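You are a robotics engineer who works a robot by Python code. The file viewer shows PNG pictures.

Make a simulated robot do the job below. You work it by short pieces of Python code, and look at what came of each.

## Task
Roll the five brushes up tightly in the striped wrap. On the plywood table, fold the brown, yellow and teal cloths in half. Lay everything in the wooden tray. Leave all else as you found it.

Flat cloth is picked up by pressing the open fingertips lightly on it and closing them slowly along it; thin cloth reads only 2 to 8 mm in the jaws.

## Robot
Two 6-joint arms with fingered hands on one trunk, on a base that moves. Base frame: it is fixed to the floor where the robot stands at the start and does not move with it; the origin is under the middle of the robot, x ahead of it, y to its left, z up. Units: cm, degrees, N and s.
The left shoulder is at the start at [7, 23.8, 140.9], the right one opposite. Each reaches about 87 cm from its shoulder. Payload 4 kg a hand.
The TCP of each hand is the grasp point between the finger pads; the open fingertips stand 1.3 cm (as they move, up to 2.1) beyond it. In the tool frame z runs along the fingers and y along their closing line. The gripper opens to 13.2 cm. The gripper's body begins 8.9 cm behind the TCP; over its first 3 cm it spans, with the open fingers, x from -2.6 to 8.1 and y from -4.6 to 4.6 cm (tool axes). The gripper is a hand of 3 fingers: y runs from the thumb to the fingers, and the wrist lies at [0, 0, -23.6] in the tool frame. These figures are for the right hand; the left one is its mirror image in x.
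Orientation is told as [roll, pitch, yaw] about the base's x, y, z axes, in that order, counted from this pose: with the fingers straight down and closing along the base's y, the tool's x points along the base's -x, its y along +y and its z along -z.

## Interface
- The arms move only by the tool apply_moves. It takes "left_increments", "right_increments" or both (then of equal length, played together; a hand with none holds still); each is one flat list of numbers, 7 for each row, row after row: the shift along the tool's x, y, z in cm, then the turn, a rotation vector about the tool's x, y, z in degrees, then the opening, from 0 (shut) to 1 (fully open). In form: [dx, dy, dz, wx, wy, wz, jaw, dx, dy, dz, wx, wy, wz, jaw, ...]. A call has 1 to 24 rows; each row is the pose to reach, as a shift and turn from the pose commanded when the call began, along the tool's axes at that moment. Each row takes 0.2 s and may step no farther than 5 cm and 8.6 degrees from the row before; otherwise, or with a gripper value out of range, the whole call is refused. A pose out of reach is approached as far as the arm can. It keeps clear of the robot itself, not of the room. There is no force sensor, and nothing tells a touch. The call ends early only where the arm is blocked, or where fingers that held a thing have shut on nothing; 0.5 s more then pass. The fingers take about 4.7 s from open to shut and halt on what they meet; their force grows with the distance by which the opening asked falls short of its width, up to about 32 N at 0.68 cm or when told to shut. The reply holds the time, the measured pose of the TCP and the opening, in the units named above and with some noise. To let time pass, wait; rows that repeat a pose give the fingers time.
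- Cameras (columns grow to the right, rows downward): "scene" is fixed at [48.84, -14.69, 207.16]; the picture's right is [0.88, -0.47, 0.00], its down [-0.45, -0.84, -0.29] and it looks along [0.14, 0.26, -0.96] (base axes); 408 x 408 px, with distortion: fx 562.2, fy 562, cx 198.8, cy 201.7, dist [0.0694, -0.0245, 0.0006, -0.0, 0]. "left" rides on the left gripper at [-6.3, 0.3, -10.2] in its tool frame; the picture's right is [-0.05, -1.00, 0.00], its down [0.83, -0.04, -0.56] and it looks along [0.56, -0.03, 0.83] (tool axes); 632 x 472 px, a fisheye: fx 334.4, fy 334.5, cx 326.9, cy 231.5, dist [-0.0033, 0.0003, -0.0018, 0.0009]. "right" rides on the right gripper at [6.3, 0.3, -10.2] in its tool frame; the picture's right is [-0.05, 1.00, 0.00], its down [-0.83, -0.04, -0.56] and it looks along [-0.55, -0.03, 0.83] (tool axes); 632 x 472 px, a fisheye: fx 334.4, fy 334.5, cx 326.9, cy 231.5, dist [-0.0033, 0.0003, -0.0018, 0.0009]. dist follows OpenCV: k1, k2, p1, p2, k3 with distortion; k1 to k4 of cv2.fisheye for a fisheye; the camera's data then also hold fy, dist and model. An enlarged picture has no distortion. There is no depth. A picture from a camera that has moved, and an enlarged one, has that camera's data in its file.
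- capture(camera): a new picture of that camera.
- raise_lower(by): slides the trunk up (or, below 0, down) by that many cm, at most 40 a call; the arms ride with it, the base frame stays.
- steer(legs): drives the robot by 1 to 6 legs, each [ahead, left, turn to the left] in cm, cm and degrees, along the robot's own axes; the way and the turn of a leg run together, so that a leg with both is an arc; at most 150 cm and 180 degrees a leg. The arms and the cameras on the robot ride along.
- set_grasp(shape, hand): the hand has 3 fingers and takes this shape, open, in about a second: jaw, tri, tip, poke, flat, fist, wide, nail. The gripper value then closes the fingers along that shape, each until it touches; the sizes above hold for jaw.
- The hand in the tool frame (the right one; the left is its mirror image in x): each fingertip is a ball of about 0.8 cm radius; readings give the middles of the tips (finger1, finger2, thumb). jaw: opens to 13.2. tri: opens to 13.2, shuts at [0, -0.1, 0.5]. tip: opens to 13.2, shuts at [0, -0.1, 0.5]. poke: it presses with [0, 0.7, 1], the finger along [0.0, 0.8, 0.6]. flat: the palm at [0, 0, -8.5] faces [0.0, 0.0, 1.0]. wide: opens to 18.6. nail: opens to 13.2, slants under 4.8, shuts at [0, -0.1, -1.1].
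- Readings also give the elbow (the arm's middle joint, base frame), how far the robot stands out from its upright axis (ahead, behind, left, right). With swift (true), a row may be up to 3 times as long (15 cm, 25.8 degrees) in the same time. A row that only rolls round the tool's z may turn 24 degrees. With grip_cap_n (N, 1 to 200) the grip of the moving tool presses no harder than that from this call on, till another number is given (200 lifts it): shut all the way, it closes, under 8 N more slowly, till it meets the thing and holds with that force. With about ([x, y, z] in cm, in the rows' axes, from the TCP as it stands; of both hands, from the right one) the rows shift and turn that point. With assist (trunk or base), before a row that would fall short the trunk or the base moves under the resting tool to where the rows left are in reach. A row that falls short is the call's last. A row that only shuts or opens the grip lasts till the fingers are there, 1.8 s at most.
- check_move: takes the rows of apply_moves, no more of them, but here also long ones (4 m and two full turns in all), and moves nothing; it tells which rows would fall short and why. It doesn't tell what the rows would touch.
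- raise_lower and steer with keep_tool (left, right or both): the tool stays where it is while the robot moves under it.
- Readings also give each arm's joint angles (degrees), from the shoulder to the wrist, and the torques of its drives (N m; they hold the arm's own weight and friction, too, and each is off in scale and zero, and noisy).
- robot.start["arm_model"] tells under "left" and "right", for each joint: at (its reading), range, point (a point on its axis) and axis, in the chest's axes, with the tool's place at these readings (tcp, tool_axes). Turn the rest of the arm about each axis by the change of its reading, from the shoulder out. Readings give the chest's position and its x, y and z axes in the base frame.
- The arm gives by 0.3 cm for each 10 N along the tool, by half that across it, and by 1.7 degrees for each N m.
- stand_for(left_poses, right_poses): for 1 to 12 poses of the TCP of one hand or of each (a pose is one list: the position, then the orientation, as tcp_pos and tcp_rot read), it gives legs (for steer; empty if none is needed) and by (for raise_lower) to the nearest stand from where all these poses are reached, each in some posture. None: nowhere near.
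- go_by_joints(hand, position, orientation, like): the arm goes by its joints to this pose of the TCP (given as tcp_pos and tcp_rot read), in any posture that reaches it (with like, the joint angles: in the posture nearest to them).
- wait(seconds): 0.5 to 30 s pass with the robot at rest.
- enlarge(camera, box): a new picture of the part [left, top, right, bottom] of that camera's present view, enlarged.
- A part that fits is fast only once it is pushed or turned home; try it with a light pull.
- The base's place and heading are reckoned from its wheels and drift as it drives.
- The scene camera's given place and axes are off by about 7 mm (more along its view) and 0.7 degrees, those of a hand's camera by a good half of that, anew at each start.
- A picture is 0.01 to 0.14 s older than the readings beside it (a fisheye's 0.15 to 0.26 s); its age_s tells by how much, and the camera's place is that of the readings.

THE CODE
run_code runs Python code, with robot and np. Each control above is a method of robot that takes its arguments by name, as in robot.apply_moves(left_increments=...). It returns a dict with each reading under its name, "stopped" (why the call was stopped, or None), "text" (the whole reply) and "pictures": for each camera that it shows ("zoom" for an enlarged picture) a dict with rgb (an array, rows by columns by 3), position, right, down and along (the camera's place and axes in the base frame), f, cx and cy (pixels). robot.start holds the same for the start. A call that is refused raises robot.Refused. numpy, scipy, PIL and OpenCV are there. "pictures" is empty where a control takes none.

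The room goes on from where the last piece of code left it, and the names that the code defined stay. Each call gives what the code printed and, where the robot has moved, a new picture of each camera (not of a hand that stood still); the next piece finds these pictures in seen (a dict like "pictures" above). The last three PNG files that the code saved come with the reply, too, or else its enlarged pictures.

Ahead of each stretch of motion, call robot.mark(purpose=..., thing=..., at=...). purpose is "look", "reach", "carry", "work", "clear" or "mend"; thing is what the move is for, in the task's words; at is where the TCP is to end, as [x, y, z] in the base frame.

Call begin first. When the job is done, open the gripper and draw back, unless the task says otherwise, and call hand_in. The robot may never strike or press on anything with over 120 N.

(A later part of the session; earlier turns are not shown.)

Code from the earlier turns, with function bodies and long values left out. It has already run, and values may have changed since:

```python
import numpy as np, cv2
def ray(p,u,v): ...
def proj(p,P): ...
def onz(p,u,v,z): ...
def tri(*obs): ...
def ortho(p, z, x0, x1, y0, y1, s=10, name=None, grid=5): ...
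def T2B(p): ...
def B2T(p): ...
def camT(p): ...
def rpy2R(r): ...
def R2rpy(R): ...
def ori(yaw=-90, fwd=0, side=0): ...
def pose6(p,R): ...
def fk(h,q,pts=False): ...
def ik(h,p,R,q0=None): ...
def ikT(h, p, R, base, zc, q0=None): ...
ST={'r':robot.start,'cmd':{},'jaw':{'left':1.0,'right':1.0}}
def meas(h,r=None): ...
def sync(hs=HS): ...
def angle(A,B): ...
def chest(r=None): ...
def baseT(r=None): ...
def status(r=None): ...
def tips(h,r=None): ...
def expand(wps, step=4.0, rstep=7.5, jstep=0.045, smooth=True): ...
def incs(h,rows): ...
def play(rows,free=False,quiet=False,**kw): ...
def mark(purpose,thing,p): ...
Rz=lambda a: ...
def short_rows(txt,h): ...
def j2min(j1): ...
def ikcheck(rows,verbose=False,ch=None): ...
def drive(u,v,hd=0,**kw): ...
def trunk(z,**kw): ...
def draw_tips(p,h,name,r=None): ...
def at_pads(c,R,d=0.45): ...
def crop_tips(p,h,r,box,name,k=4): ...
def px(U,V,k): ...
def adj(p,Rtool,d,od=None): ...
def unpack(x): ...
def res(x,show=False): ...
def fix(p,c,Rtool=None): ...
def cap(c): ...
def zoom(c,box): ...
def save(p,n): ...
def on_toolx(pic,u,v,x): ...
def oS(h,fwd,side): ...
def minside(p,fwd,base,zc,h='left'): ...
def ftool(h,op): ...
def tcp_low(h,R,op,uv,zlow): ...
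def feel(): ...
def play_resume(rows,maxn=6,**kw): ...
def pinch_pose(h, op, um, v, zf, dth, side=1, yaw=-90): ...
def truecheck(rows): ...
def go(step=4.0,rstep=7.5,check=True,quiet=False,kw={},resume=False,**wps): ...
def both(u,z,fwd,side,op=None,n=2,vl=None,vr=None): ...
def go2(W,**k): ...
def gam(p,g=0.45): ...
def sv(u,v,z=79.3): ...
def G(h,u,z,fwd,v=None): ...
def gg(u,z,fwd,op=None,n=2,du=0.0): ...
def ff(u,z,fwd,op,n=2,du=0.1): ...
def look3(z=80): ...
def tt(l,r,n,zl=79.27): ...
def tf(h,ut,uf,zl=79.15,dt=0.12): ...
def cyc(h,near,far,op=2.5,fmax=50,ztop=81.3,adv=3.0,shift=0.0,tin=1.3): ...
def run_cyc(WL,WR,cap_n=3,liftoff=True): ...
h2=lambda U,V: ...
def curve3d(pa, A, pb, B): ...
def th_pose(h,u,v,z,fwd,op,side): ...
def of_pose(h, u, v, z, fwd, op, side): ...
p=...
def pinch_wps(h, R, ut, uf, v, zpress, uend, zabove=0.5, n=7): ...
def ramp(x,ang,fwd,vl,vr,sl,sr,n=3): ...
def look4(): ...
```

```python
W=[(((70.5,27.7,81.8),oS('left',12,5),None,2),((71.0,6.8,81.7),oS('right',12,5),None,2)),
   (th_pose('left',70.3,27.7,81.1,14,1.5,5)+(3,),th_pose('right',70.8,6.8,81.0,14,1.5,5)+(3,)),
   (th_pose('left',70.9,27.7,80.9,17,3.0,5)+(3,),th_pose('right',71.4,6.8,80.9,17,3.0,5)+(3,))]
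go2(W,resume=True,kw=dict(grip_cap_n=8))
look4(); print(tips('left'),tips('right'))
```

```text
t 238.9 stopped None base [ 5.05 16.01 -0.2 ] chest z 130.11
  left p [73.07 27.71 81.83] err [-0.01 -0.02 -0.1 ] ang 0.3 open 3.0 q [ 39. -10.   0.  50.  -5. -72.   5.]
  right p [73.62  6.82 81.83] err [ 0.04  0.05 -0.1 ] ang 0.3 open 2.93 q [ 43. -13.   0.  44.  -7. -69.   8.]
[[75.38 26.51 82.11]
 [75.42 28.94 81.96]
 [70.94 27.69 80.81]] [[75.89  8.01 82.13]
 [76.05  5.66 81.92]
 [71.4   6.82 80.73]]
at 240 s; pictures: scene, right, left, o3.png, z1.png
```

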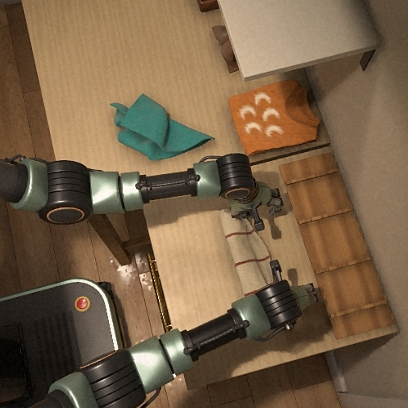

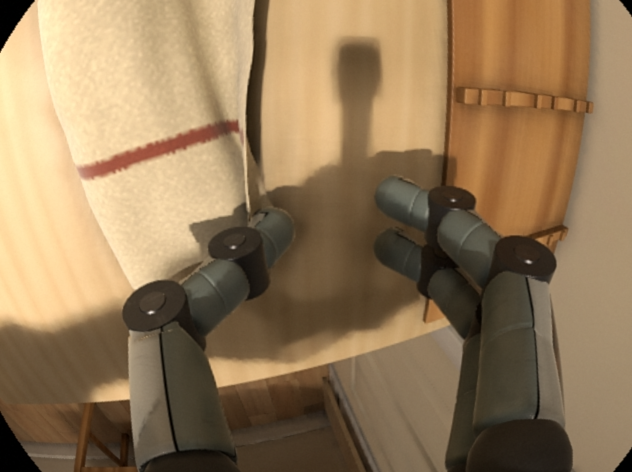

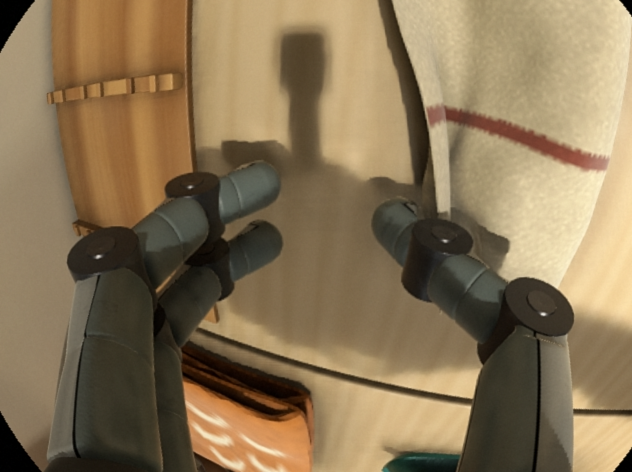

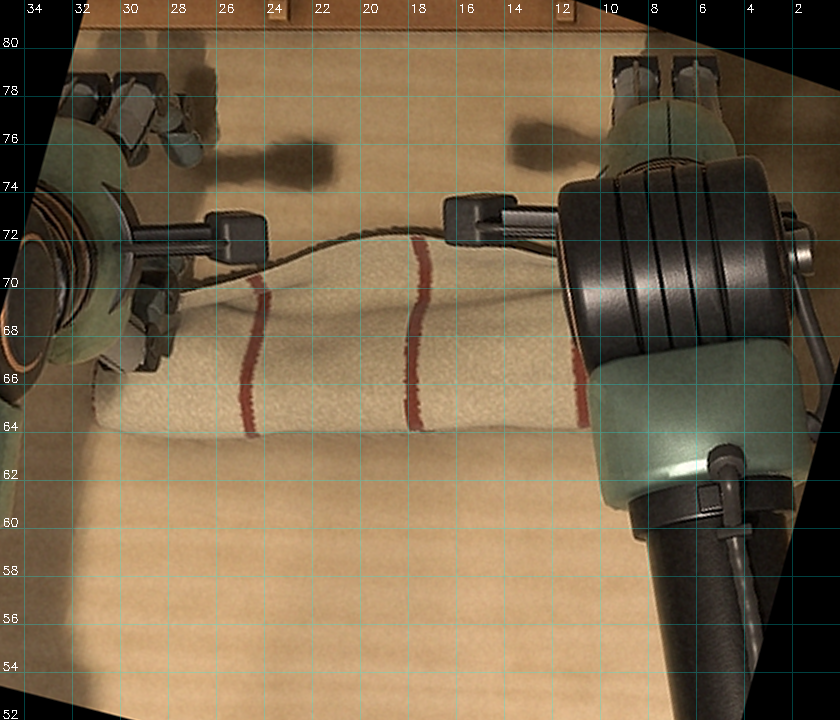

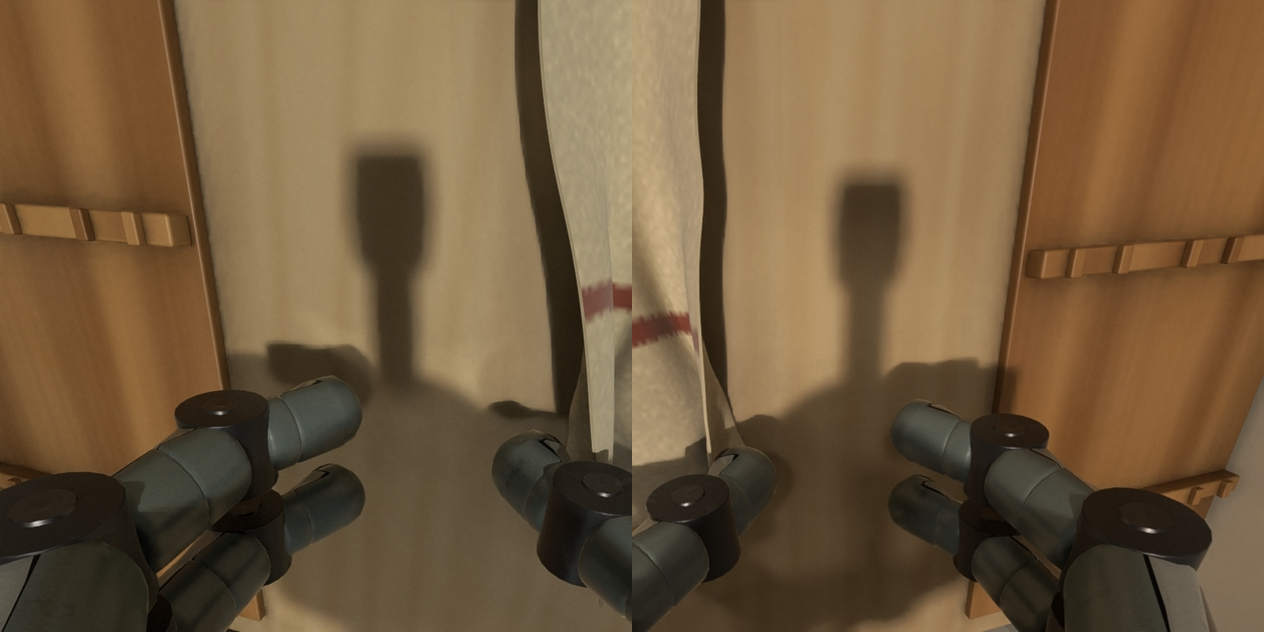

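```python
W=[(th_pose('left',71.8,27.7,80.1,20,3.0,5)+(2,),th_pose('right',72.3,6.8,80.1,20,3.0,5)+(2,)),
   (th_pose('left',73.4,27.7,79.9,24,3.0,5)+(3,),th_pose('right',73.9,6.8,79.9,24,3.0,5)+(3,)),
   (th_pose('left',73.8,27.7,82.5,25,3.5,5)+(2,),th_pose('right',74.2,6.8,82.5,25,3.5,5)+(2,))]
go2(W,resume=True)
S=zoom('scene',[175,190,315,340]); ortho(S,79.5,52,82,0,35,s=24,name='o3.png',grid=2)
```

```text
t 245.6 stopped None base [ 5.05 16.01 -0.2 ] chest z 130.11
  left p [76.02 27.73 83.88] err [-0.02 -0.   -0.05] ang 0.2 open 3.46 q [ 39. -10.   0.  52.  -5. -66.   5.]
  right p [76.49  6.78 83.8 ] err [ 0.05  0.01 -0.13] ang 0.2 open 3.38 q [ 42. -13.   0.  47.  -9. -63.   7.]
at 246 s; pictures: scene, right, left, o3.png
```

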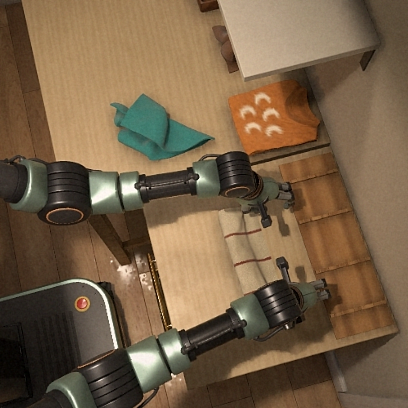

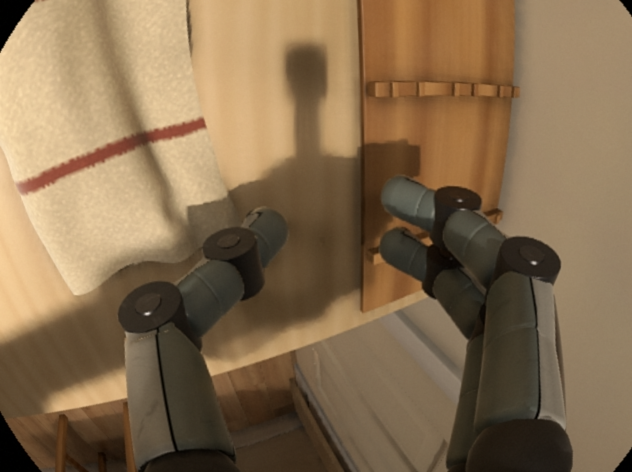

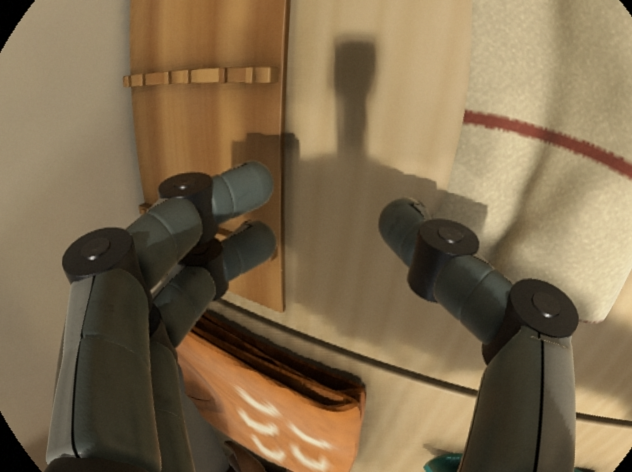

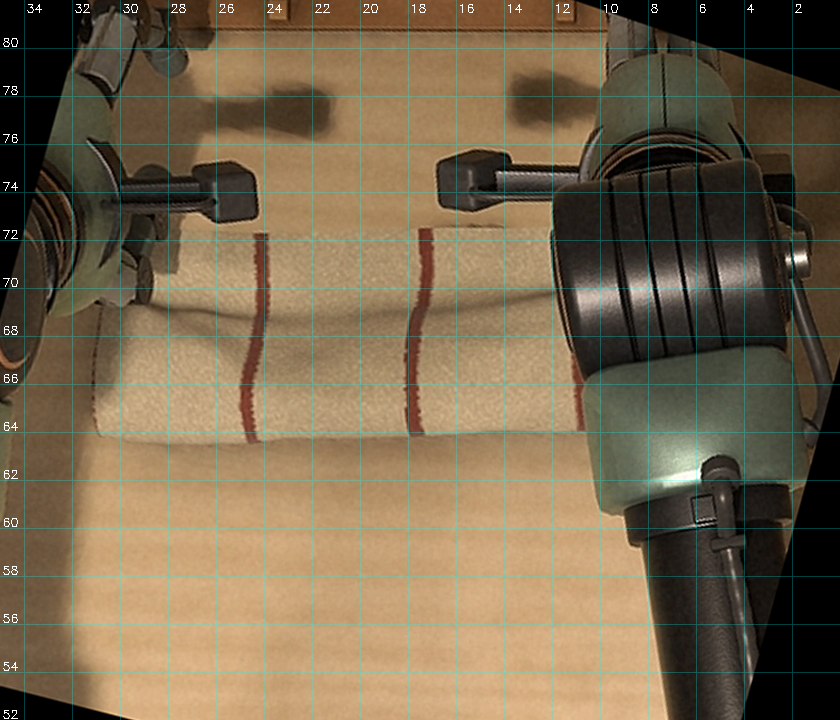

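```python
L=cap('left'); Rr=cap('right'); S=zoom('scene',[205,205,295,295])
save(S,'z.png')
def redmask(im):
    f=im.astype(float); return (f[...,0]>1.55*f[...,1])&(f[...,0]>1.6*f[...,2])&(f[...,1]<1.25*f[...,2]+8)&(f[...,0]>60)
save(np.hstack([redmask(L['rgb']),redmask(Rr['rgb'])]).astype(np.uint8)*255,'m.png')
```

```text
at 247 s; pictures: z.png, m.png
```

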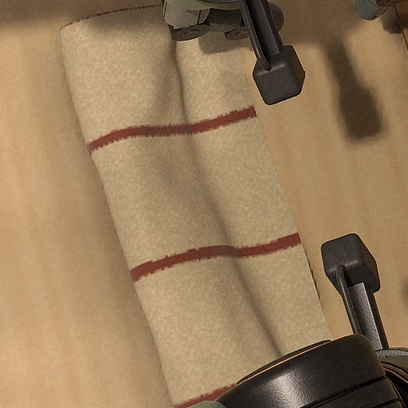

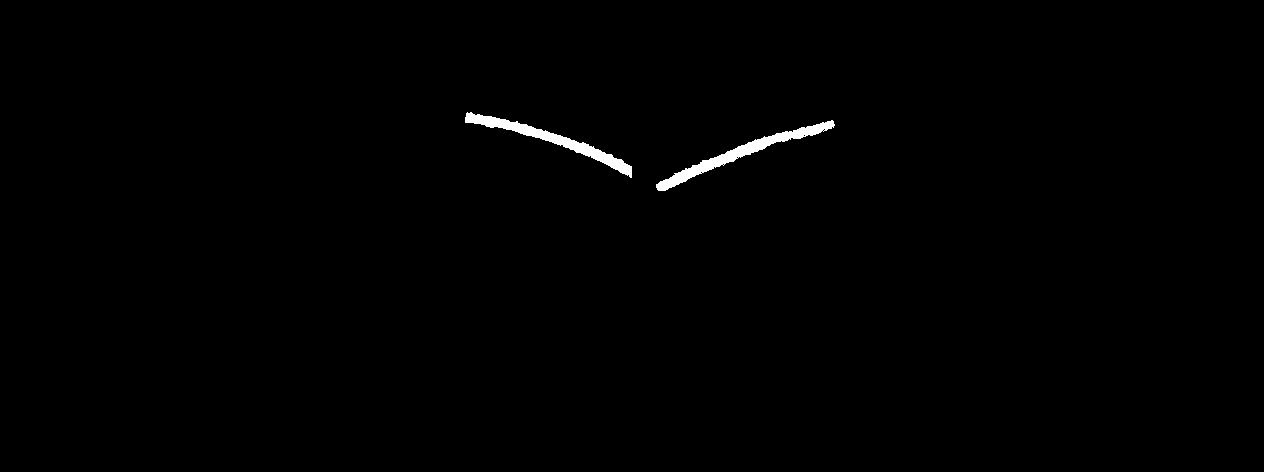

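```python
mark('reach','striped wrap',(65.6,17.7,85))
go2([(((68,32,91),oS('left',15,3),4.5),((70,7.0,85.5),oS('right',12,6),4.5)),
     (((55,40,100),oS('left',5,0),5.0),((65.6,7.2,85.0),oS('right',2,7),5.4))])
drive(5.0,26.5,0)
Rr=cap('right'); ortho(Rr,79.5,54,78,0,26,s=28,name='o3.png',grid=2)
```

```text
left hand would fall short: row 6, 7, 8 (row 6: joint 5 at its end (1 is at the shoulder); short by 1.6 cm and 1.0 degrees; the last pose is in reach with the trunk moved by 10.0 cm; with assist the robot looks for a place from which the rows are in reach)
left fingertips at the last pose, as now bent (base frame): [[64.7, 25.1, 99.7], [65.3, 27.4, 99.6], [59.9, 27.4, 99.3]]
right fingertips at the last pose, as now bent (base frame): [[68.4, -6.9, 84.6], [67.9, -9.2, 84.3], [63.1, -6.9, 84.4]]
  IK left 5 [60.2 36.8 96.4] 1.37 [  26.   -4.    0.  100.   -3. -115.   -0.]
  IK left 6 [57.6 38.4 98.2] 4.3 [  22.   -2.    0.  105.   -2. -115.   -0.]
  IK left 7 [ 55.  40. 100.] 7.02 [  18.    6.    0.  112.    9. -115.    4.]
Traceback (most recent call last):
  File "code103", line 2, in <module>
    go2([(((68,32,91),oS('left',15,3),4.5),((70,7.0,85.5),oS('right',12,6),4.5)),
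    ~~~^^^^^^^^^^^^^^^^^^^^^^^^^^^^^^^^^^^^^^^^^^^^^^^^^^^^^^^^^^^^^^^^^^^^^^^^^^
  File "code66", line 6, in go2
    def go2(W,**k): go(left=[w[0] for w in W],right=[w[1] for w in W],**k)
                    ~~^^^^^^^^^^^^^^^^^^^^^^^^^^^^^^^^^^^^^^^^^^^^^^^^^^^^
  File "code58", line 13, in go
    ikcheck(rows); raise RuntimeError('out of reach')
                   ^^^^^^^^^^^^^^^^^^^^^^^^^^^^^^^^^^
RuntimeError: out of reach
at 247 s; pictures: scene
```

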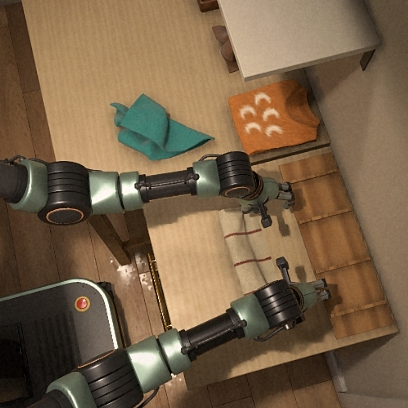

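```python
mark('reach','striped wrap',(65.6,17.7,85))
go2([(((69,33,90),oS('left',20,3),4.5),((70,7.0,85.5),oS('right',12,6),4.5)),
     (((58,41,96),oS('left',15,0),5.0),((65.6,7.2,85.0),oS('right',2,7),5.4))])
drive(5.0,26.5,0)
Rr=cap('right'); ortho(Rr,79.5,54,78,0,26,s=28,name='o3.png',grid=2)
```

```text
t 249.0 stopped None base [ 5.05 16.01 -0.2 ] chest z 130.11
  left p [58.02 41.01 95.93] err [ 0.02  0.01 -0.07] ang 0.3 open 4.9 q [  19.    4.    0.  111.    4. -115.    1.]
  right p [65.62  7.2  84.87] err [ 0.02 -0.   -0.13] ang 0.1 open 5.33 q [ 37. -14.   0.  61.  -5. -95.   7.]
t 250.8 stopped None base [ 4.69 26.47  0.1 ] chest z 130.12
  left p [57.72 51.95 95.97] err [0. 0. 0.] ang 0.0 open 4.9 q [  19.    4.    0.  111.    4. -115.    1.]
  right p [65.44 18.16 84.92] err [0. 0. 0.] ang 0.0 open 5.33 q [ 37. -14.   0.  61.  -5. -95.   7.]
at 251 s; pictures: scene, right, left, o3.png
```

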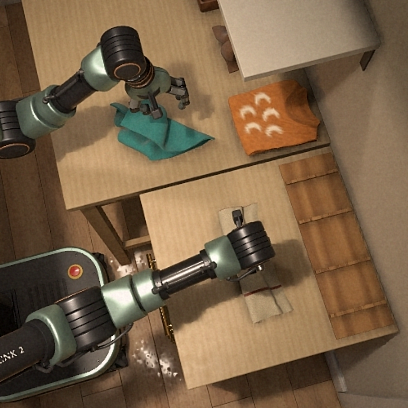

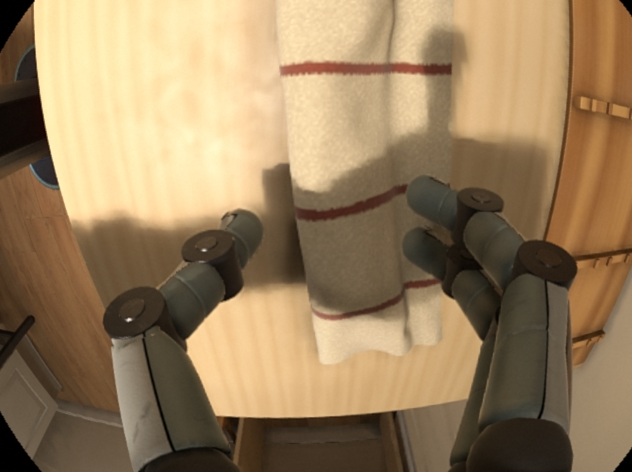

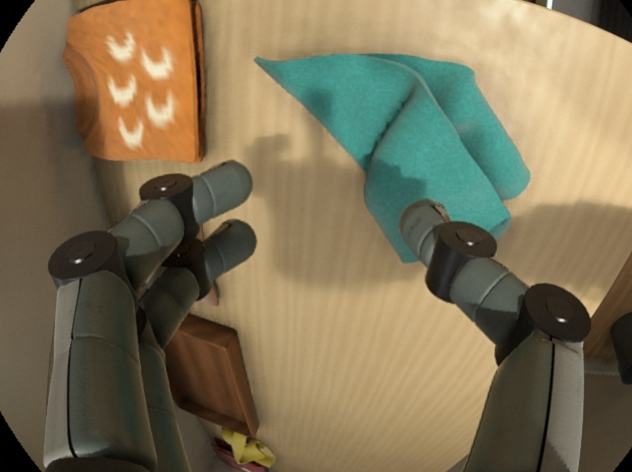

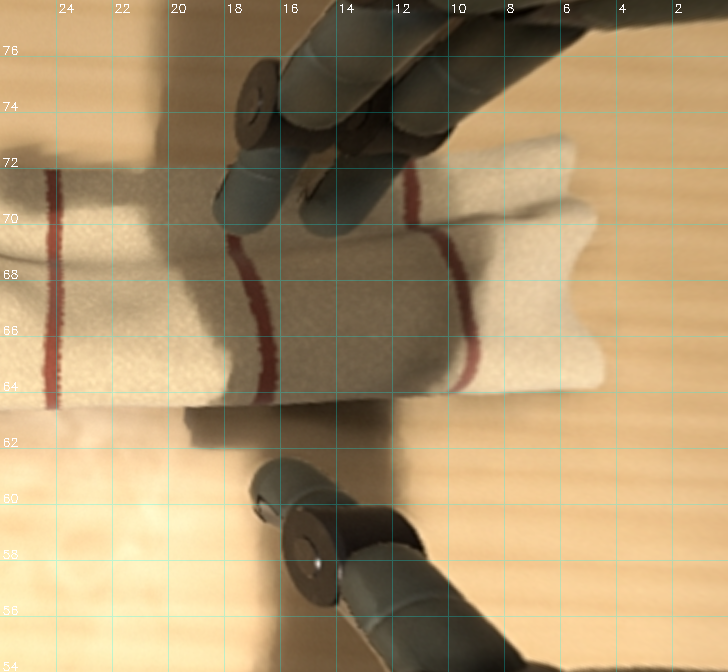

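```python
def stripe_pts(p,box):
    m=redmask(p['rgb']); x0,y0,x1,y1=box; out=[]
    for x in range(x0,x1,8):
        ys=np.where(m[y0:y1,x])[0]
        if len(ys)>1: out.append((x,y0+ys.mean()))
    return out
A=stripe_pts(Rr,(298,178,408,228)); B=stripe_pts(S,(134,228,300,284))
print(curve3d(Rr,A,S,B).round(2))
A=stripe_pts(Rr,(312,276,440,326)); 
print(np.array([ (lambda o,d:o+d*(11.0-o[1])/d[1])(*ray(Rr,*a)) for a in A]).round(2))
```

```text
[[64.27 17.43 81.7   0.15]
 [64.64 17.41 81.77  0.11]
 [65.02 17.44 81.84  0.11]
 [65.39 17.47 81.83  0.14]
 [65.77 17.49 81.83  0.14]
 [66.16 17.49 81.64  0.14]
 [66.55 17.53 81.55  0.12]
 [66.95 17.57 81.39  0.13]
 [67.4  17.56 81.04  0.17]
 [67.84 17.59 80.76  0.04]
 [68.34 17.59 80.33  0.05]
 [69.53 17.46 78.96  0.13]]
[[65.46 11.   81.62]
 [65.92 11.   81.54]
 [66.39 11.   81.46]
 [66.86 11.   81.38]
 [67.34 11.   81.25]
 [67.83 11.   81.18]
 [68.35 11.   80.92]
 [68.88 11.   80.7 ]
 [70.25 11.   79.13]
 [70.8  11.   79.1 ]
 [71.34 11.   79.12]
 [71.94 11.   78.99]]
at 251 s; pictures: none, as the robot has not moved
```

```python
R=oS('right',1,7)
def gp(ut,uf,zlow,v=17.7,R=R,h='right'):
    op=uf-ut-1.7; return (tcp_low(h,R,op,((ut+uf)/2,v),zlow),R,op)
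mark('work','striped wrap',(66,17.7,79.8))
go(right=[gp(62.0,68.6,81.6)+(2,),gp(62.2,68.9,80.2)+(3,),gp(62.4,68.9,79.2)+(3,),gp(63.3,68.4,79.2)+(4,),gp(63.9,68.0,79.2)+(3,),gp(64.3,67.7,79.2)+(3,)],kw=dict(grip_cap_n=6),resume=True)
print(tips('right')); save(zoom('right',[170,40,490,380]),'z.png')
```

```text
t 255.4 stopped None base [ 4.69 26.47  0.1 ] chest z 130.12
  left p [57.71 51.96 95.96] err [-0.    0.01 -0.01] ang 0.0 open 4.9 q [  19.    4.    0.  111.    4. -115.    1.]
  right p [66.03 17.69 79.98] err [-0.02  0.04  0.13] ang 0.3 open 2.64 q [ 40. -12.   0.  47.  -2. -85.   8.]
[[67.9  19.01 79.69]
 [68.16 16.52 79.42]
 [64.05 17.75 79.62]]
at 255 s; pictures: scene, right, z.png
```

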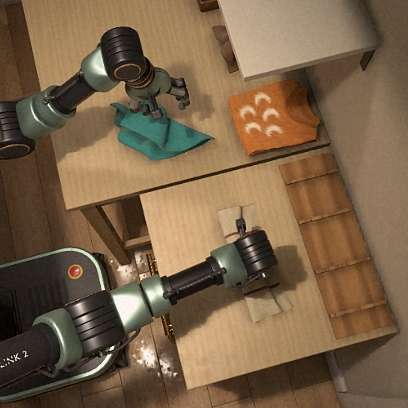

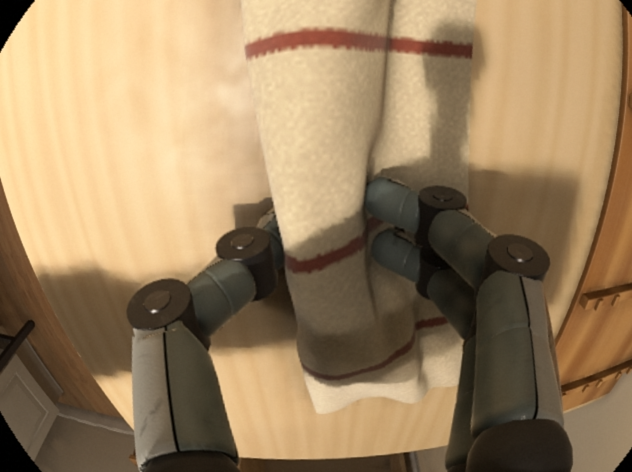

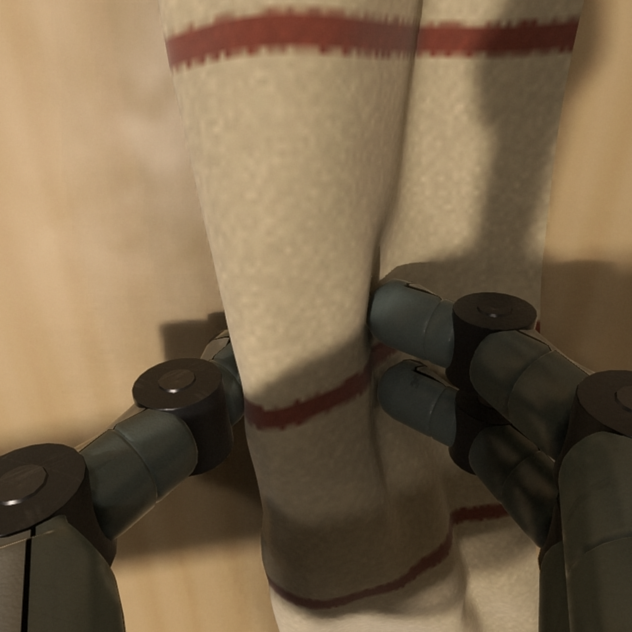

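```python
mark('work','striped wrap',(60,17.7,85.5))
go(right=[((66.0,17.7,81.2),oS('right',0,7),1.4,3),((64,17.7,84),oS('right',-8,6),1.4,3),((60.5,17.7,85.5),oS('right',-20,4),1.4,3)],kw=dict(grip_cap_n=6))
print(tips('right')); save(zoom('right',[140,0,520,400]),'z.png'); save(zoom('scene',[195,190,305,340]),'z2.png')
```

```text
STOPPED stopped in row 9 (right hand): the held thing left the tool; the commanded pose is now the measured one
t 257.4 stopped stopped in row 9 (right hand): the held thing left the tool; the commanded pose is now the measured one base [ 4.69 26.47  0.1 ] chest z 130.11
  left p [57.75 51.97 95.94] err [ 0.04  0.02 -0.03] ang 0.0 open 4.9 q [  19.    4.    0.  111.    4. -115.    1.]
  right p [61.7  17.69 85.01] err [ 1.2  -0.01 -0.49] ang 4.3 open 1.25 q [  46.  -13.    0.   43.   -1. -105.   11.]
t 257.4 stopped stopped in row 9 (right hand): the held thing left the tool; the commanded pose is now the measured one base [ 4.69 26.47  0.1 ] chest z 130.11
  left p [57.75 51.97 95.94] err [ 0.04  0.02 -0.03] ang 0.0 open 4.9 q [  19.    4.    0.  111.    4. -115.    1.]
  right p [61.7  17.69 85.01] err [0. 0. 0.] ang 0.0 open 1.25 q [  46.  -13.    0.   43.   -1. -105.   11.]
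Traceback (most recent call last):
  File "code107", line 2, in <module>
    go(right=[((66.0,17.7,81.2),oS('right',0,7),1.4,3),((64,17.7,84),oS('right',-8,6),1.4,3),((60.5,17.7,85.5),oS('right',-20,4),1.4,3)],kw=dict(grip_cap_n=6))
    ~~^^^^^^^^^^^^^^^^^^^^^^^^^^^^^^^^^^^^^^^^^^^^^^^^^^^^^^^^^^^^^^^^^^^^^^^^^^^^^^^^^^^^^^^^^^^^^^^^^^^^^^^^^^^^^^^^^^^^^^^^^^^^^^^^^^^^^^^^^^^^^^^^^^^^^^^^^
  File "code58", line 16, in go
    if not ok: raise RuntimeError('stopped')
               ^^^^^^^^^^^^^^^^^^^^^^^^^^^^^
RuntimeError: stopped
at 257 s; pictures: scene, right
```

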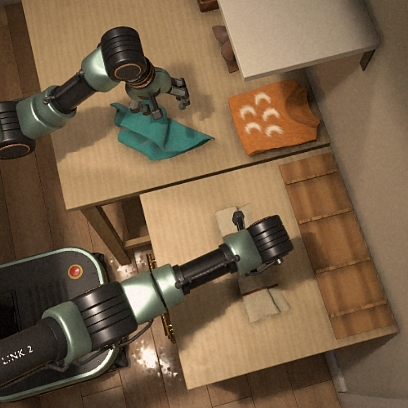

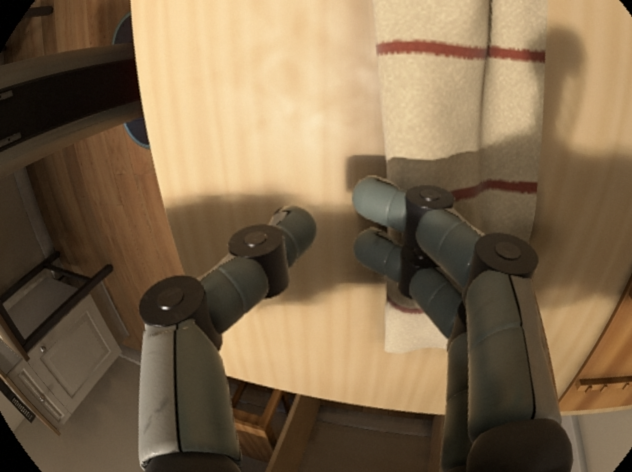

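```python
Rr=cap('right'); ortho(Rr,80,56,78,0,30,s=28,name='o3.png',grid=2)
S=zoom('scene',[195,190,325,330]); save(cv2.resize(S['rgb'],None,fx=2,fy=2,interpolation=cv2.INTER_CUBIC),'z2.png')
save(zoom('right',[340,0,580,240]),'z.png'); print(tips('right'))
```

```text
[[63.02 18.9  84.17]
 [62.95 16.62 83.97]
 [60.03 17.72 85.08]]
at 257 s; pictures: o3.png, z2.png, z.png
```

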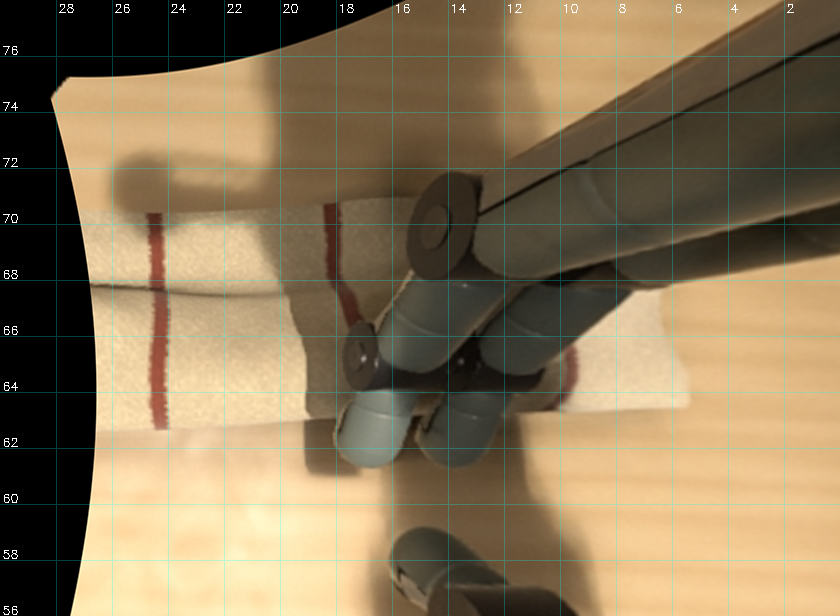

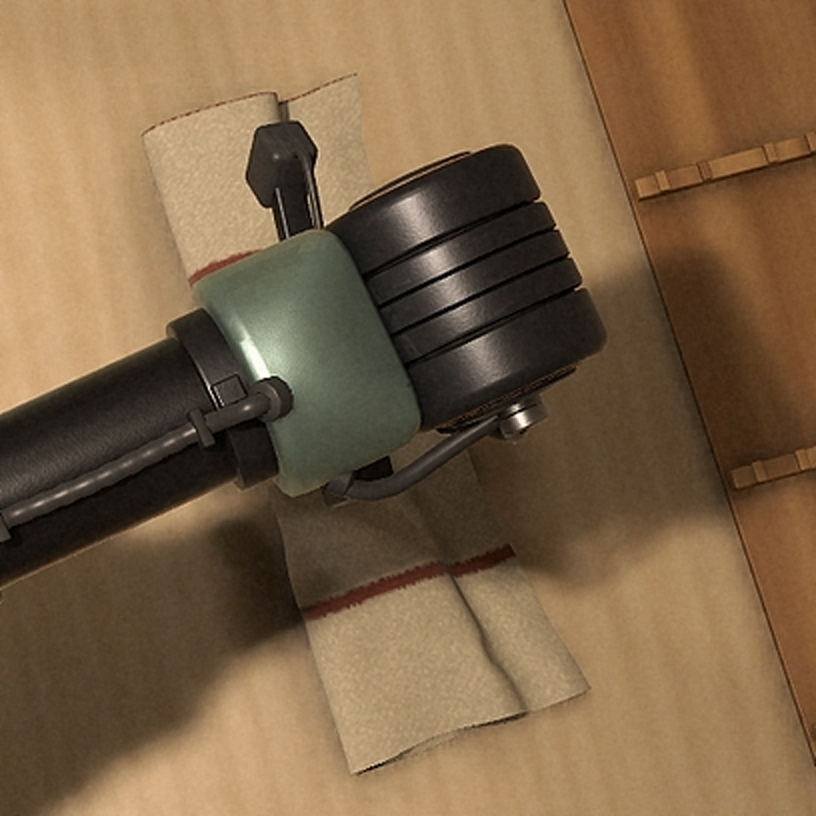

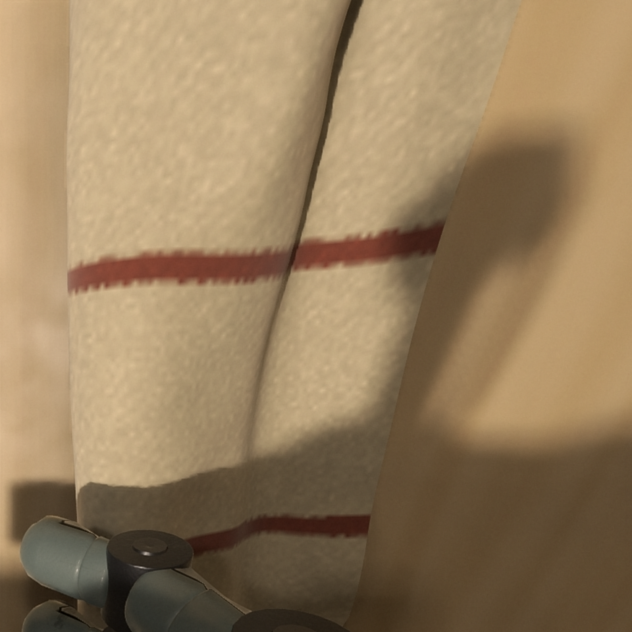

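```python
R=oS('right',3,3)
def gp2(ut,uf,zf,v=17.5,R=R,h='right',op=None):
    # lower far finger's ball at (uf,zf)
    op=uf-ut-1.7 if op is None else op
    f=ftool(h,op)@R.T; return (np.array([uf-f[:2,0].mean(),v-f[2,1],zf-f[:2,2].min()]),R,op)
print(minside((65.5,17.5,79.6),3,(4.7,26.5,0),130,'right'))
mark('mend','striped wrap',(66,17.5,79.5))
W=[gp2(59.5,65.0,83.0)+(4,),gp2(60.4,66.8,81.9)+(3,),gp2(61.3,68.0,81.0)+(2,),gp2(61.7,68.45,79.9)+(2,),gp2(61.8,68.5,79.2)+(2,),gp2(63.0,68.45,79.15)+(3,),gp2(64.0,68.3,79.12)+(3,)]
go(right=W,kw=dict(grip_cap_n=7),resume=True); print(tips('right'))
p,_,_=gp2(64.4,68.1,79.12)
go(right=[(p,R,1.2,3),(p,R,0.0,3)],kw=dict(grip_cap_n=7),resume=True); print(tips('right'))
save(zoom('right',[170,40,490,380]),'z.png')
```

```text
(2, array([ 39., -15.,   0.,  47., -10., -84.,  10.]))
right hand would fall short: row 3, 4, 5, 6, 7, 8, 9, 10 (row 3: the arm would meet the robot's body; short by 0.3 cm and 4.0 degrees; another posture of the arm reaches the last pose; with assist the robot looks for a place from which the rows are in reach)
right fingertips at the last pose, as now bent (base frame): [[70.2, 3.2, 79.3], [69.7, 0.9, 79.0], [66.9, 2.7, 79.1]]
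  IK right 2 [62.13 17.53 83.85] 0.0 [ 33. -16.   0.  64. -10. -99.   8.]
  IK right 3 [62.28 17.48 83.46] 0.0 [ 29. -17.   0.  69. -12. -96.   6.]
  IK right 4 [62.73 17.48 83.09] 0.0 [ 30. -16.   0.  67. -12. -95.   7.]
  IK right 5 [63.18 17.48 82.71] 0.0 [ 31. -16.   0.  65. -11. -94.   7.]
  IK right 6 [63.63 17.48 82.34] 0.0 [ 32. -16.   0.  63. -11. -92.   7.]
  IK right 7 [64.15 17.48 81.88] 0.0 [ 34. -15.   0.  60. -10. -91.   8.]
  IK right 8 [64.68 17.48 81.43] 0.0 [ 35. -15.   0.  57. -10. -89.   8.]
Traceback (most recent call last):
  File "code109", line 9, in <module>
    go(right=W,kw=dict(grip_cap_n=7),resume=True); print(tips('right'))
    ~~^^^^^^^^^^^^^^^^^^^^^^^^^^^^^^^^^^^^^^^^^^^
  File "code58", line 13, in go
    ikcheck(rows); raise RuntimeError('out of reach')
                   ^^^^^^^^^^^^^^^^^^^^^^^^^^^^^^^^^^
RuntimeError: out of reach
at 257 s; pictures: scene
```

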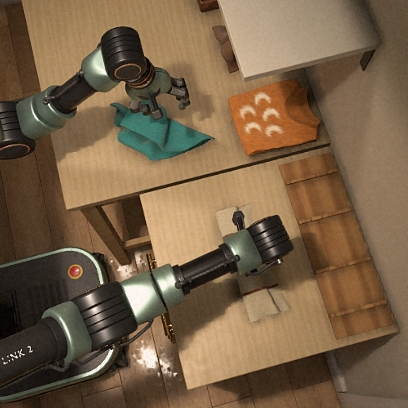

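```python
W=[gp2(59.5,65.0,83.0,R=oS('right',-6,8))+(4,),gp2(60.4,66.8,81.9,R=oS('right',-2,7))+(3,),gp2(61.3,68.0,81.0,R=oS('right',1,6))+(2,),gp2(61.7,68.45,79.9,R=oS('right',2,5))+(2,),gp2(61.8,68.5,79.2,R=oS('right',2,4))+(2,),gp2(63.0,68.45,79.15,R=oS('right',2.5,3.5))+(3,),gp2(64.0,68.3,79.12)+(3,)]
go(right=W,kw=dict(grip_cap_n=7),resume=True); print(tips('right'))
p,_,_=gp2(64.4,68.1,79.12)
go(right=[(p,R,1.2,3),(p,R,0.0,3)],kw=dict(grip_cap_n=7),resume=True); print(tips('right'))
save(zoom('right',[170,40,490,380]),'z.png')
```

```text
t 261.7 stopped None base [ 4.69 26.47  0.1 ] chest z 130.12
  left p [57.71 51.99 95.95] err [-0.01  0.04 -0.02] ang 0.0 open 4.9 q [  19.    4.    0.  111.    4. -115.    1.]
  right p [66.14 17.45 79.78] err [-0.04 -0.03  0.17] ang 0.1 open 2.95 q [ 38. -14.   0.  48.  -8. -84.   9.]
[[68.19 18.68 79.61]
 [68.35 16.24 79.35]
 [64.01 17.51 79.41]]
t 263.1 stopped None base [ 4.69 26.47  0.1 ] chest z 130.12
  left p [57.71 51.97 95.96] err [-0.    0.02 -0.01] ang 0.0 open 4.9 q [  19.    4.    0.  111.    4. -115.    1.]
  right p [66.26 17.44 79.81] err [-0.01 -0.04  0.18] ang 0.1 open 2.93 q [ 39. -14.   0.  48.  -8. -84.   9.]
[[68.4  18.6  79.44]
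 [68.48 16.24 79.38]
 [64.14 17.51 79.44]]
at 263 s; pictures: scene, right, z.png
```

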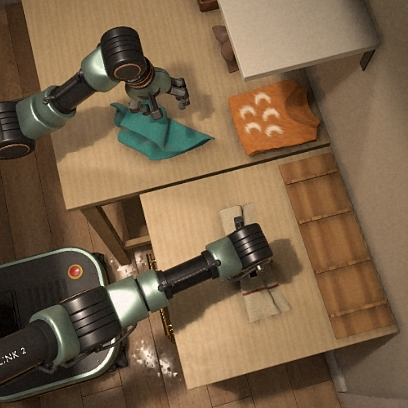

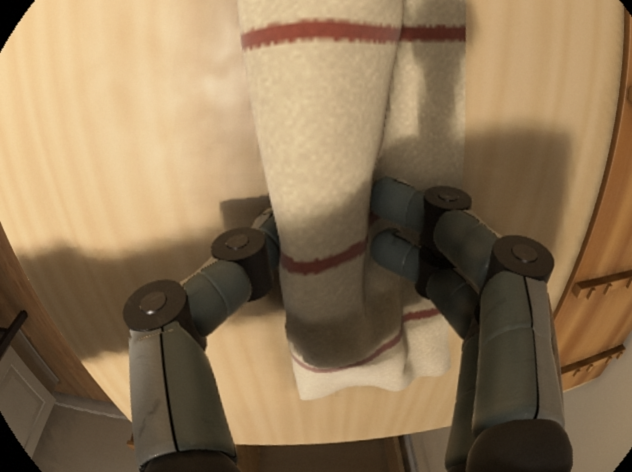

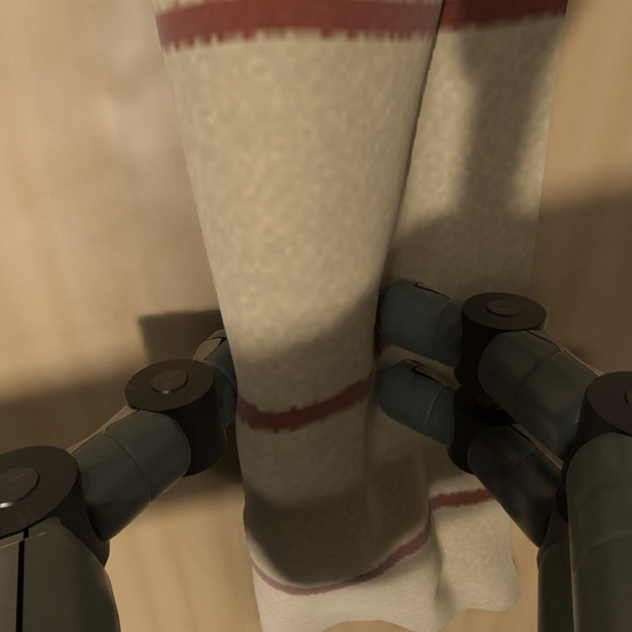

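```python
mark('work','striped wrap',(66.2,17.5,81.3))
p0=ST['cmd']['right'][0].copy()
go(right=[(p0+[0,0,0.35],oS('right',6,3),0.0,3),(p0+[0,0,0.7],oS('right',6,3),0.0,3)],kw=dict(grip_cap_n=7),resume=True); print(tips('right'))
go(right=[(p0+[0,0,1.7],oS('right',5,3.5),0.0,4)],kw=dict(grip_cap_n=7),resume=True); print(tips('right'))
save(zoom('right',[170,40,490,380]),'z.png'); save(zoom('scene',[195,190,325,330]),'z2.png')
```

```text
t 264.8 stopped None base [ 4.69 26.47  0.1 ] chest z 130.12
  left p [57.71 51.96 95.97] err [-0.    0.01  0.  ] ang 0.0 open 4.9 q [  19.    4.    0.  111.    4. -115.    1.]
  right p [66.17 17.47 80.39] err [-0.1  -0.01  0.06] ang 0.3 open 2.16 q [ 35. -15.   0.  54. -10. -84.   8.]
[[67.99 18.71 80.18]
 [67.89 16.35 80.1 ]
 [64.53 17.54 79.9 ]]
t 266.6 stopped None base [ 4.69 26.47  0.1 ] chest z 130.12
  left p [57.74 51.96 95.95] err [ 0.03  0.02 -0.02] ang 0.0 open 4.9 q [  19.    4.    0.  111.    4. -115.    1.]
  right p [66.32 17.45 81.33] err [ 0.05 -0.03  0.  ] ang 0.3 open 1.2 q [ 36. -14.   0.  56.  -9. -86.   8.]
[[67.75 18.64 80.96]
 [67.54 16.2  80.98]
 [65.13 17.44 80.91]]
at 267 s; pictures: scene, right, z.png, z2.png
```

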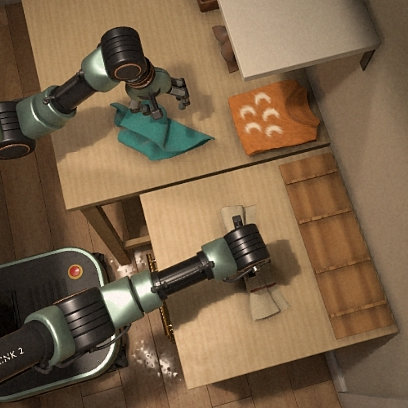

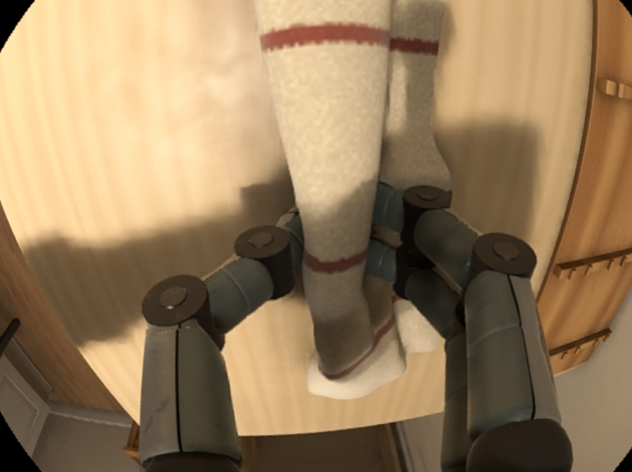

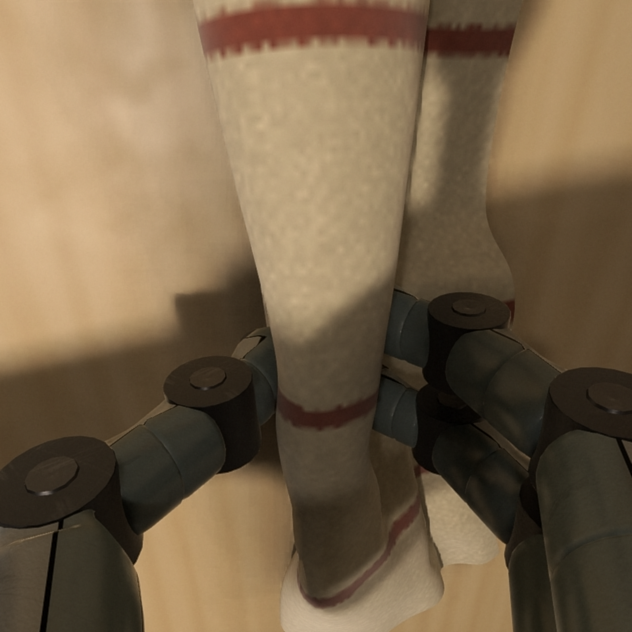

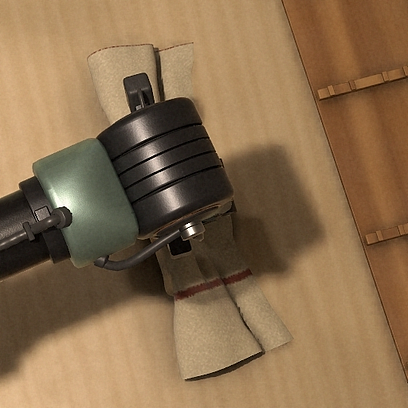

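```python
go(right=[(p0+[-0.3,0,3.7],oS('right',0,5),0.0,5)],kw=dict(grip_cap_n=7),resume=True); print(tips('right'))
save(zoom('right',[170,0,490,420]),'z.png'); S=zoom('scene',[195,190,325,330]); save(cv2.resize(S['rgb'],None,fx=2,fy=2,interpolation=cv2.INTER_CUBIC),'z2.png')
```

```text
t 270.6 stopped None base [ 4.69 26.47  0.1 ] chest z 130.11
  left p [57.74 51.95 95.95] err [ 0.03  0.01 -0.02] ang 0.0 open 4.9 q [  19.    4.    0.  111.    4. -115.    1.]
  right p [66.04 17.42 83.33] err [ 0.07 -0.06  0.  ] ang 0.4 open 1.13 q [ 40. -14.   0.  52.  -6. -92.   9.]
[[67.37 18.63 83.02]
 [67.22 16.19 82.85]
 [64.76 17.5  83.06]]
at 271 s; pictures: scene, right, z.png, z2.png
```

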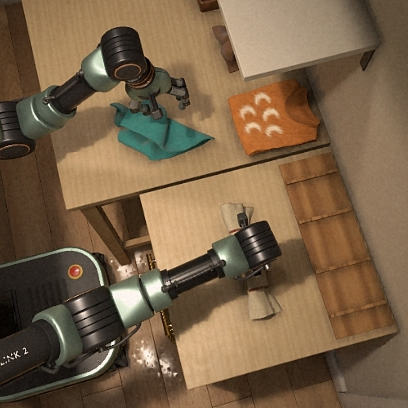

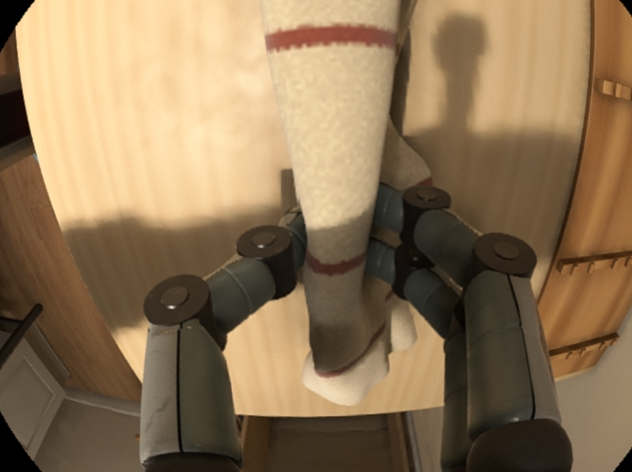

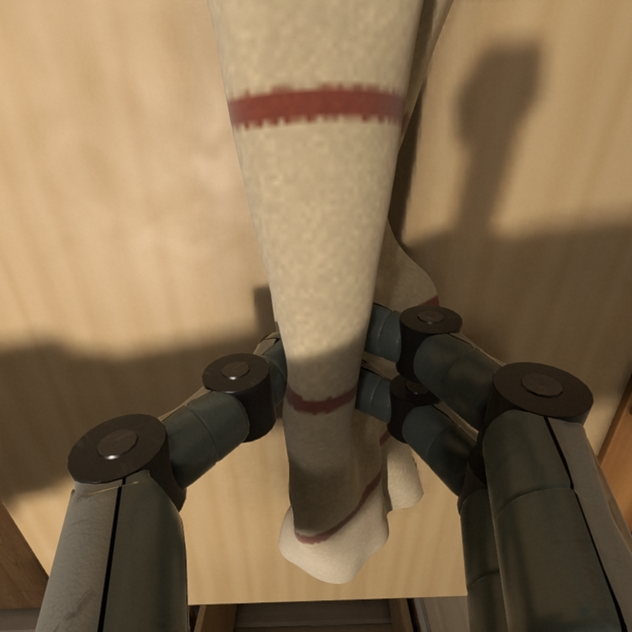

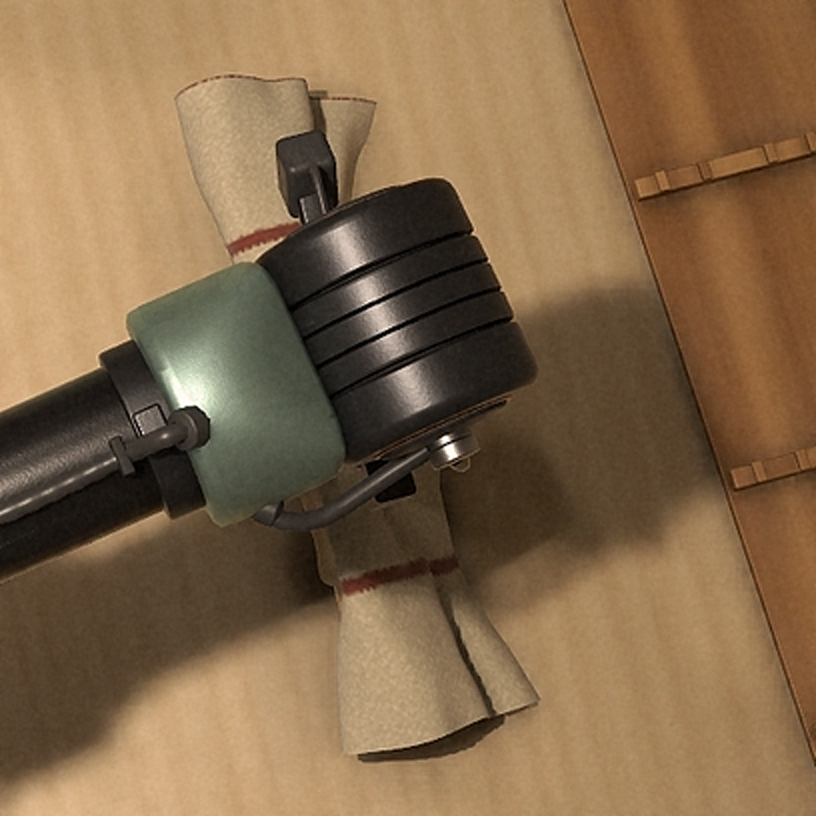

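```python
b=tuple(baseT()); print(b)
for u,z,f in [(60,85.5,-15),(56,85.5,-28),(54,85.5,-35),(52.5,85.5,-40),(52,85.5,-45),(54,83,-35),(55,82,-32),(56.5,81,-28),(58,80.4,-22),(57,80.4,-25)]:
    print(u,z,f,minside((u,17.5,z),f,b,130.1,'right'))
```

```text
(np.float64(4.692802972915873), np.float64(26.467415821296036), np.float64(0.10000000000000142))
60 85.5 -15 (0, array([  43.,  -15.,    0.,   48.,   -8., -108.,   11.]))
56 85.5 -28 (0, array([  47.,  -15.,    0.,   38.,   -4., -114.,   13.]))
54 85.5 -35 (0, array([  51.,  -14.,    0.,   29.,   -1., -115.,   14.]))
52.5 85.5 -40 (0, array([  55.,  -14.,    0.,   19.,    1., -114.,   14.]))
52 85.5 -45 (14, array([  58.,   -8.,    0.,   11.,   17., -111.,   14.]))
54 83 -35 (2, array([  58.,  -13.,    0.,   11.,    3., -103.,   13.]))
55 82 -32 (4, array([  56.,  -12.,    0.,   14.,    4., -101.,   13.]))
56.5 81 -28 (4, array([ 57., -12.,   0.,  11.,   3., -96.,  12.]))
58 80.4 -22 (0, array([ 51., -14.,   0.,  23.,  -4., -97.,  13.]))
57 80.4 -25 (0, array([ 56., -13.,   0.,  14.,  -2., -95.,  13.]))
at 271 s; pictures: none, as the robot has not moved
```

```python
mark('work','striped wrap',(54.3,17.5,85.0))
go(right=[((64,17.5,85.0),oS('right',-6,5),0.0,3),((59.5,17.5,85.6),oS('right',-18,4),0.0,4),((54.3,17.5,85.0),oS('right',-33,3),0.0,5)],kw=dict(grip_cap_n=7),resume=True); print(tips('right'))
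save(zoom('right',[170,0,490,420]),'z.png'); S=zoom('scene',[170,190,310,340]); save(cv2.resize(S['rgb'],None,fx=2,fy=2,interpolation=cv2.INTER_CUBIC),'z2.png')
```

```text
right hand would fall short: row 12 (row 12: joint 5 at its end (1 is at the shoulder); short by 1.2 cm and 3.0 degrees; no clear posture reaches the last pose from here; it does with the base 14.1 cm ahead and 14.1 to the left and the trunk moved by 15.0; it does with the tool turned by [12.0, -24.0, -12.0] degrees about the base axes; with assist the robot looks for a place from which the rows are in reach)
right fingertips at the last pose, as now bent (base frame): [[58.0, 6.0, 83.9], [57.3, 3.7, 83.9], [55.7, 5.3, 85.4]]
  IK right 11 [54.3 17.5 85. ] 0.3 [  48.  -13.    0.   35.    1. -115.   13.]
Traceback (most recent call last):
  File "code114", line 2, in <module>
    go(right=[((64,17.5,85.0),oS('right',-6,5),0.0,3),((59.5,17.5,85.6),oS('right',-18,4),0.0,4),((54.3,17.5,85.0),oS('right',-33,3),0.0,5)],kw=dict(grip_cap_n=7),resume=True); print(tips('right'))
    ~~^^^^^^^^^^^^^^^^^^^^^^^^^^^^^^^^^^^^^^^^^^^^^^^^^^^^^^^^^^^^^^^^^^^^^^^^^^^^^^^^^^^^^^^^^^^^^^^^^^^^^^^^^^^^^^^^^^^^^^^^^^^^^^^^^^^^^^^^^^^^^^^^^^^^^^^^^^^^^^^^^^^^^^^^^
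  File "code58", line 13, in go
    ikcheck(rows); raise RuntimeError('out of reach')
                   ^^^^^^^^^^^^^^^^^^^^^^^^^^^^^^^^^^
RuntimeError: out of reach
at 271 s; pictures: scene
```

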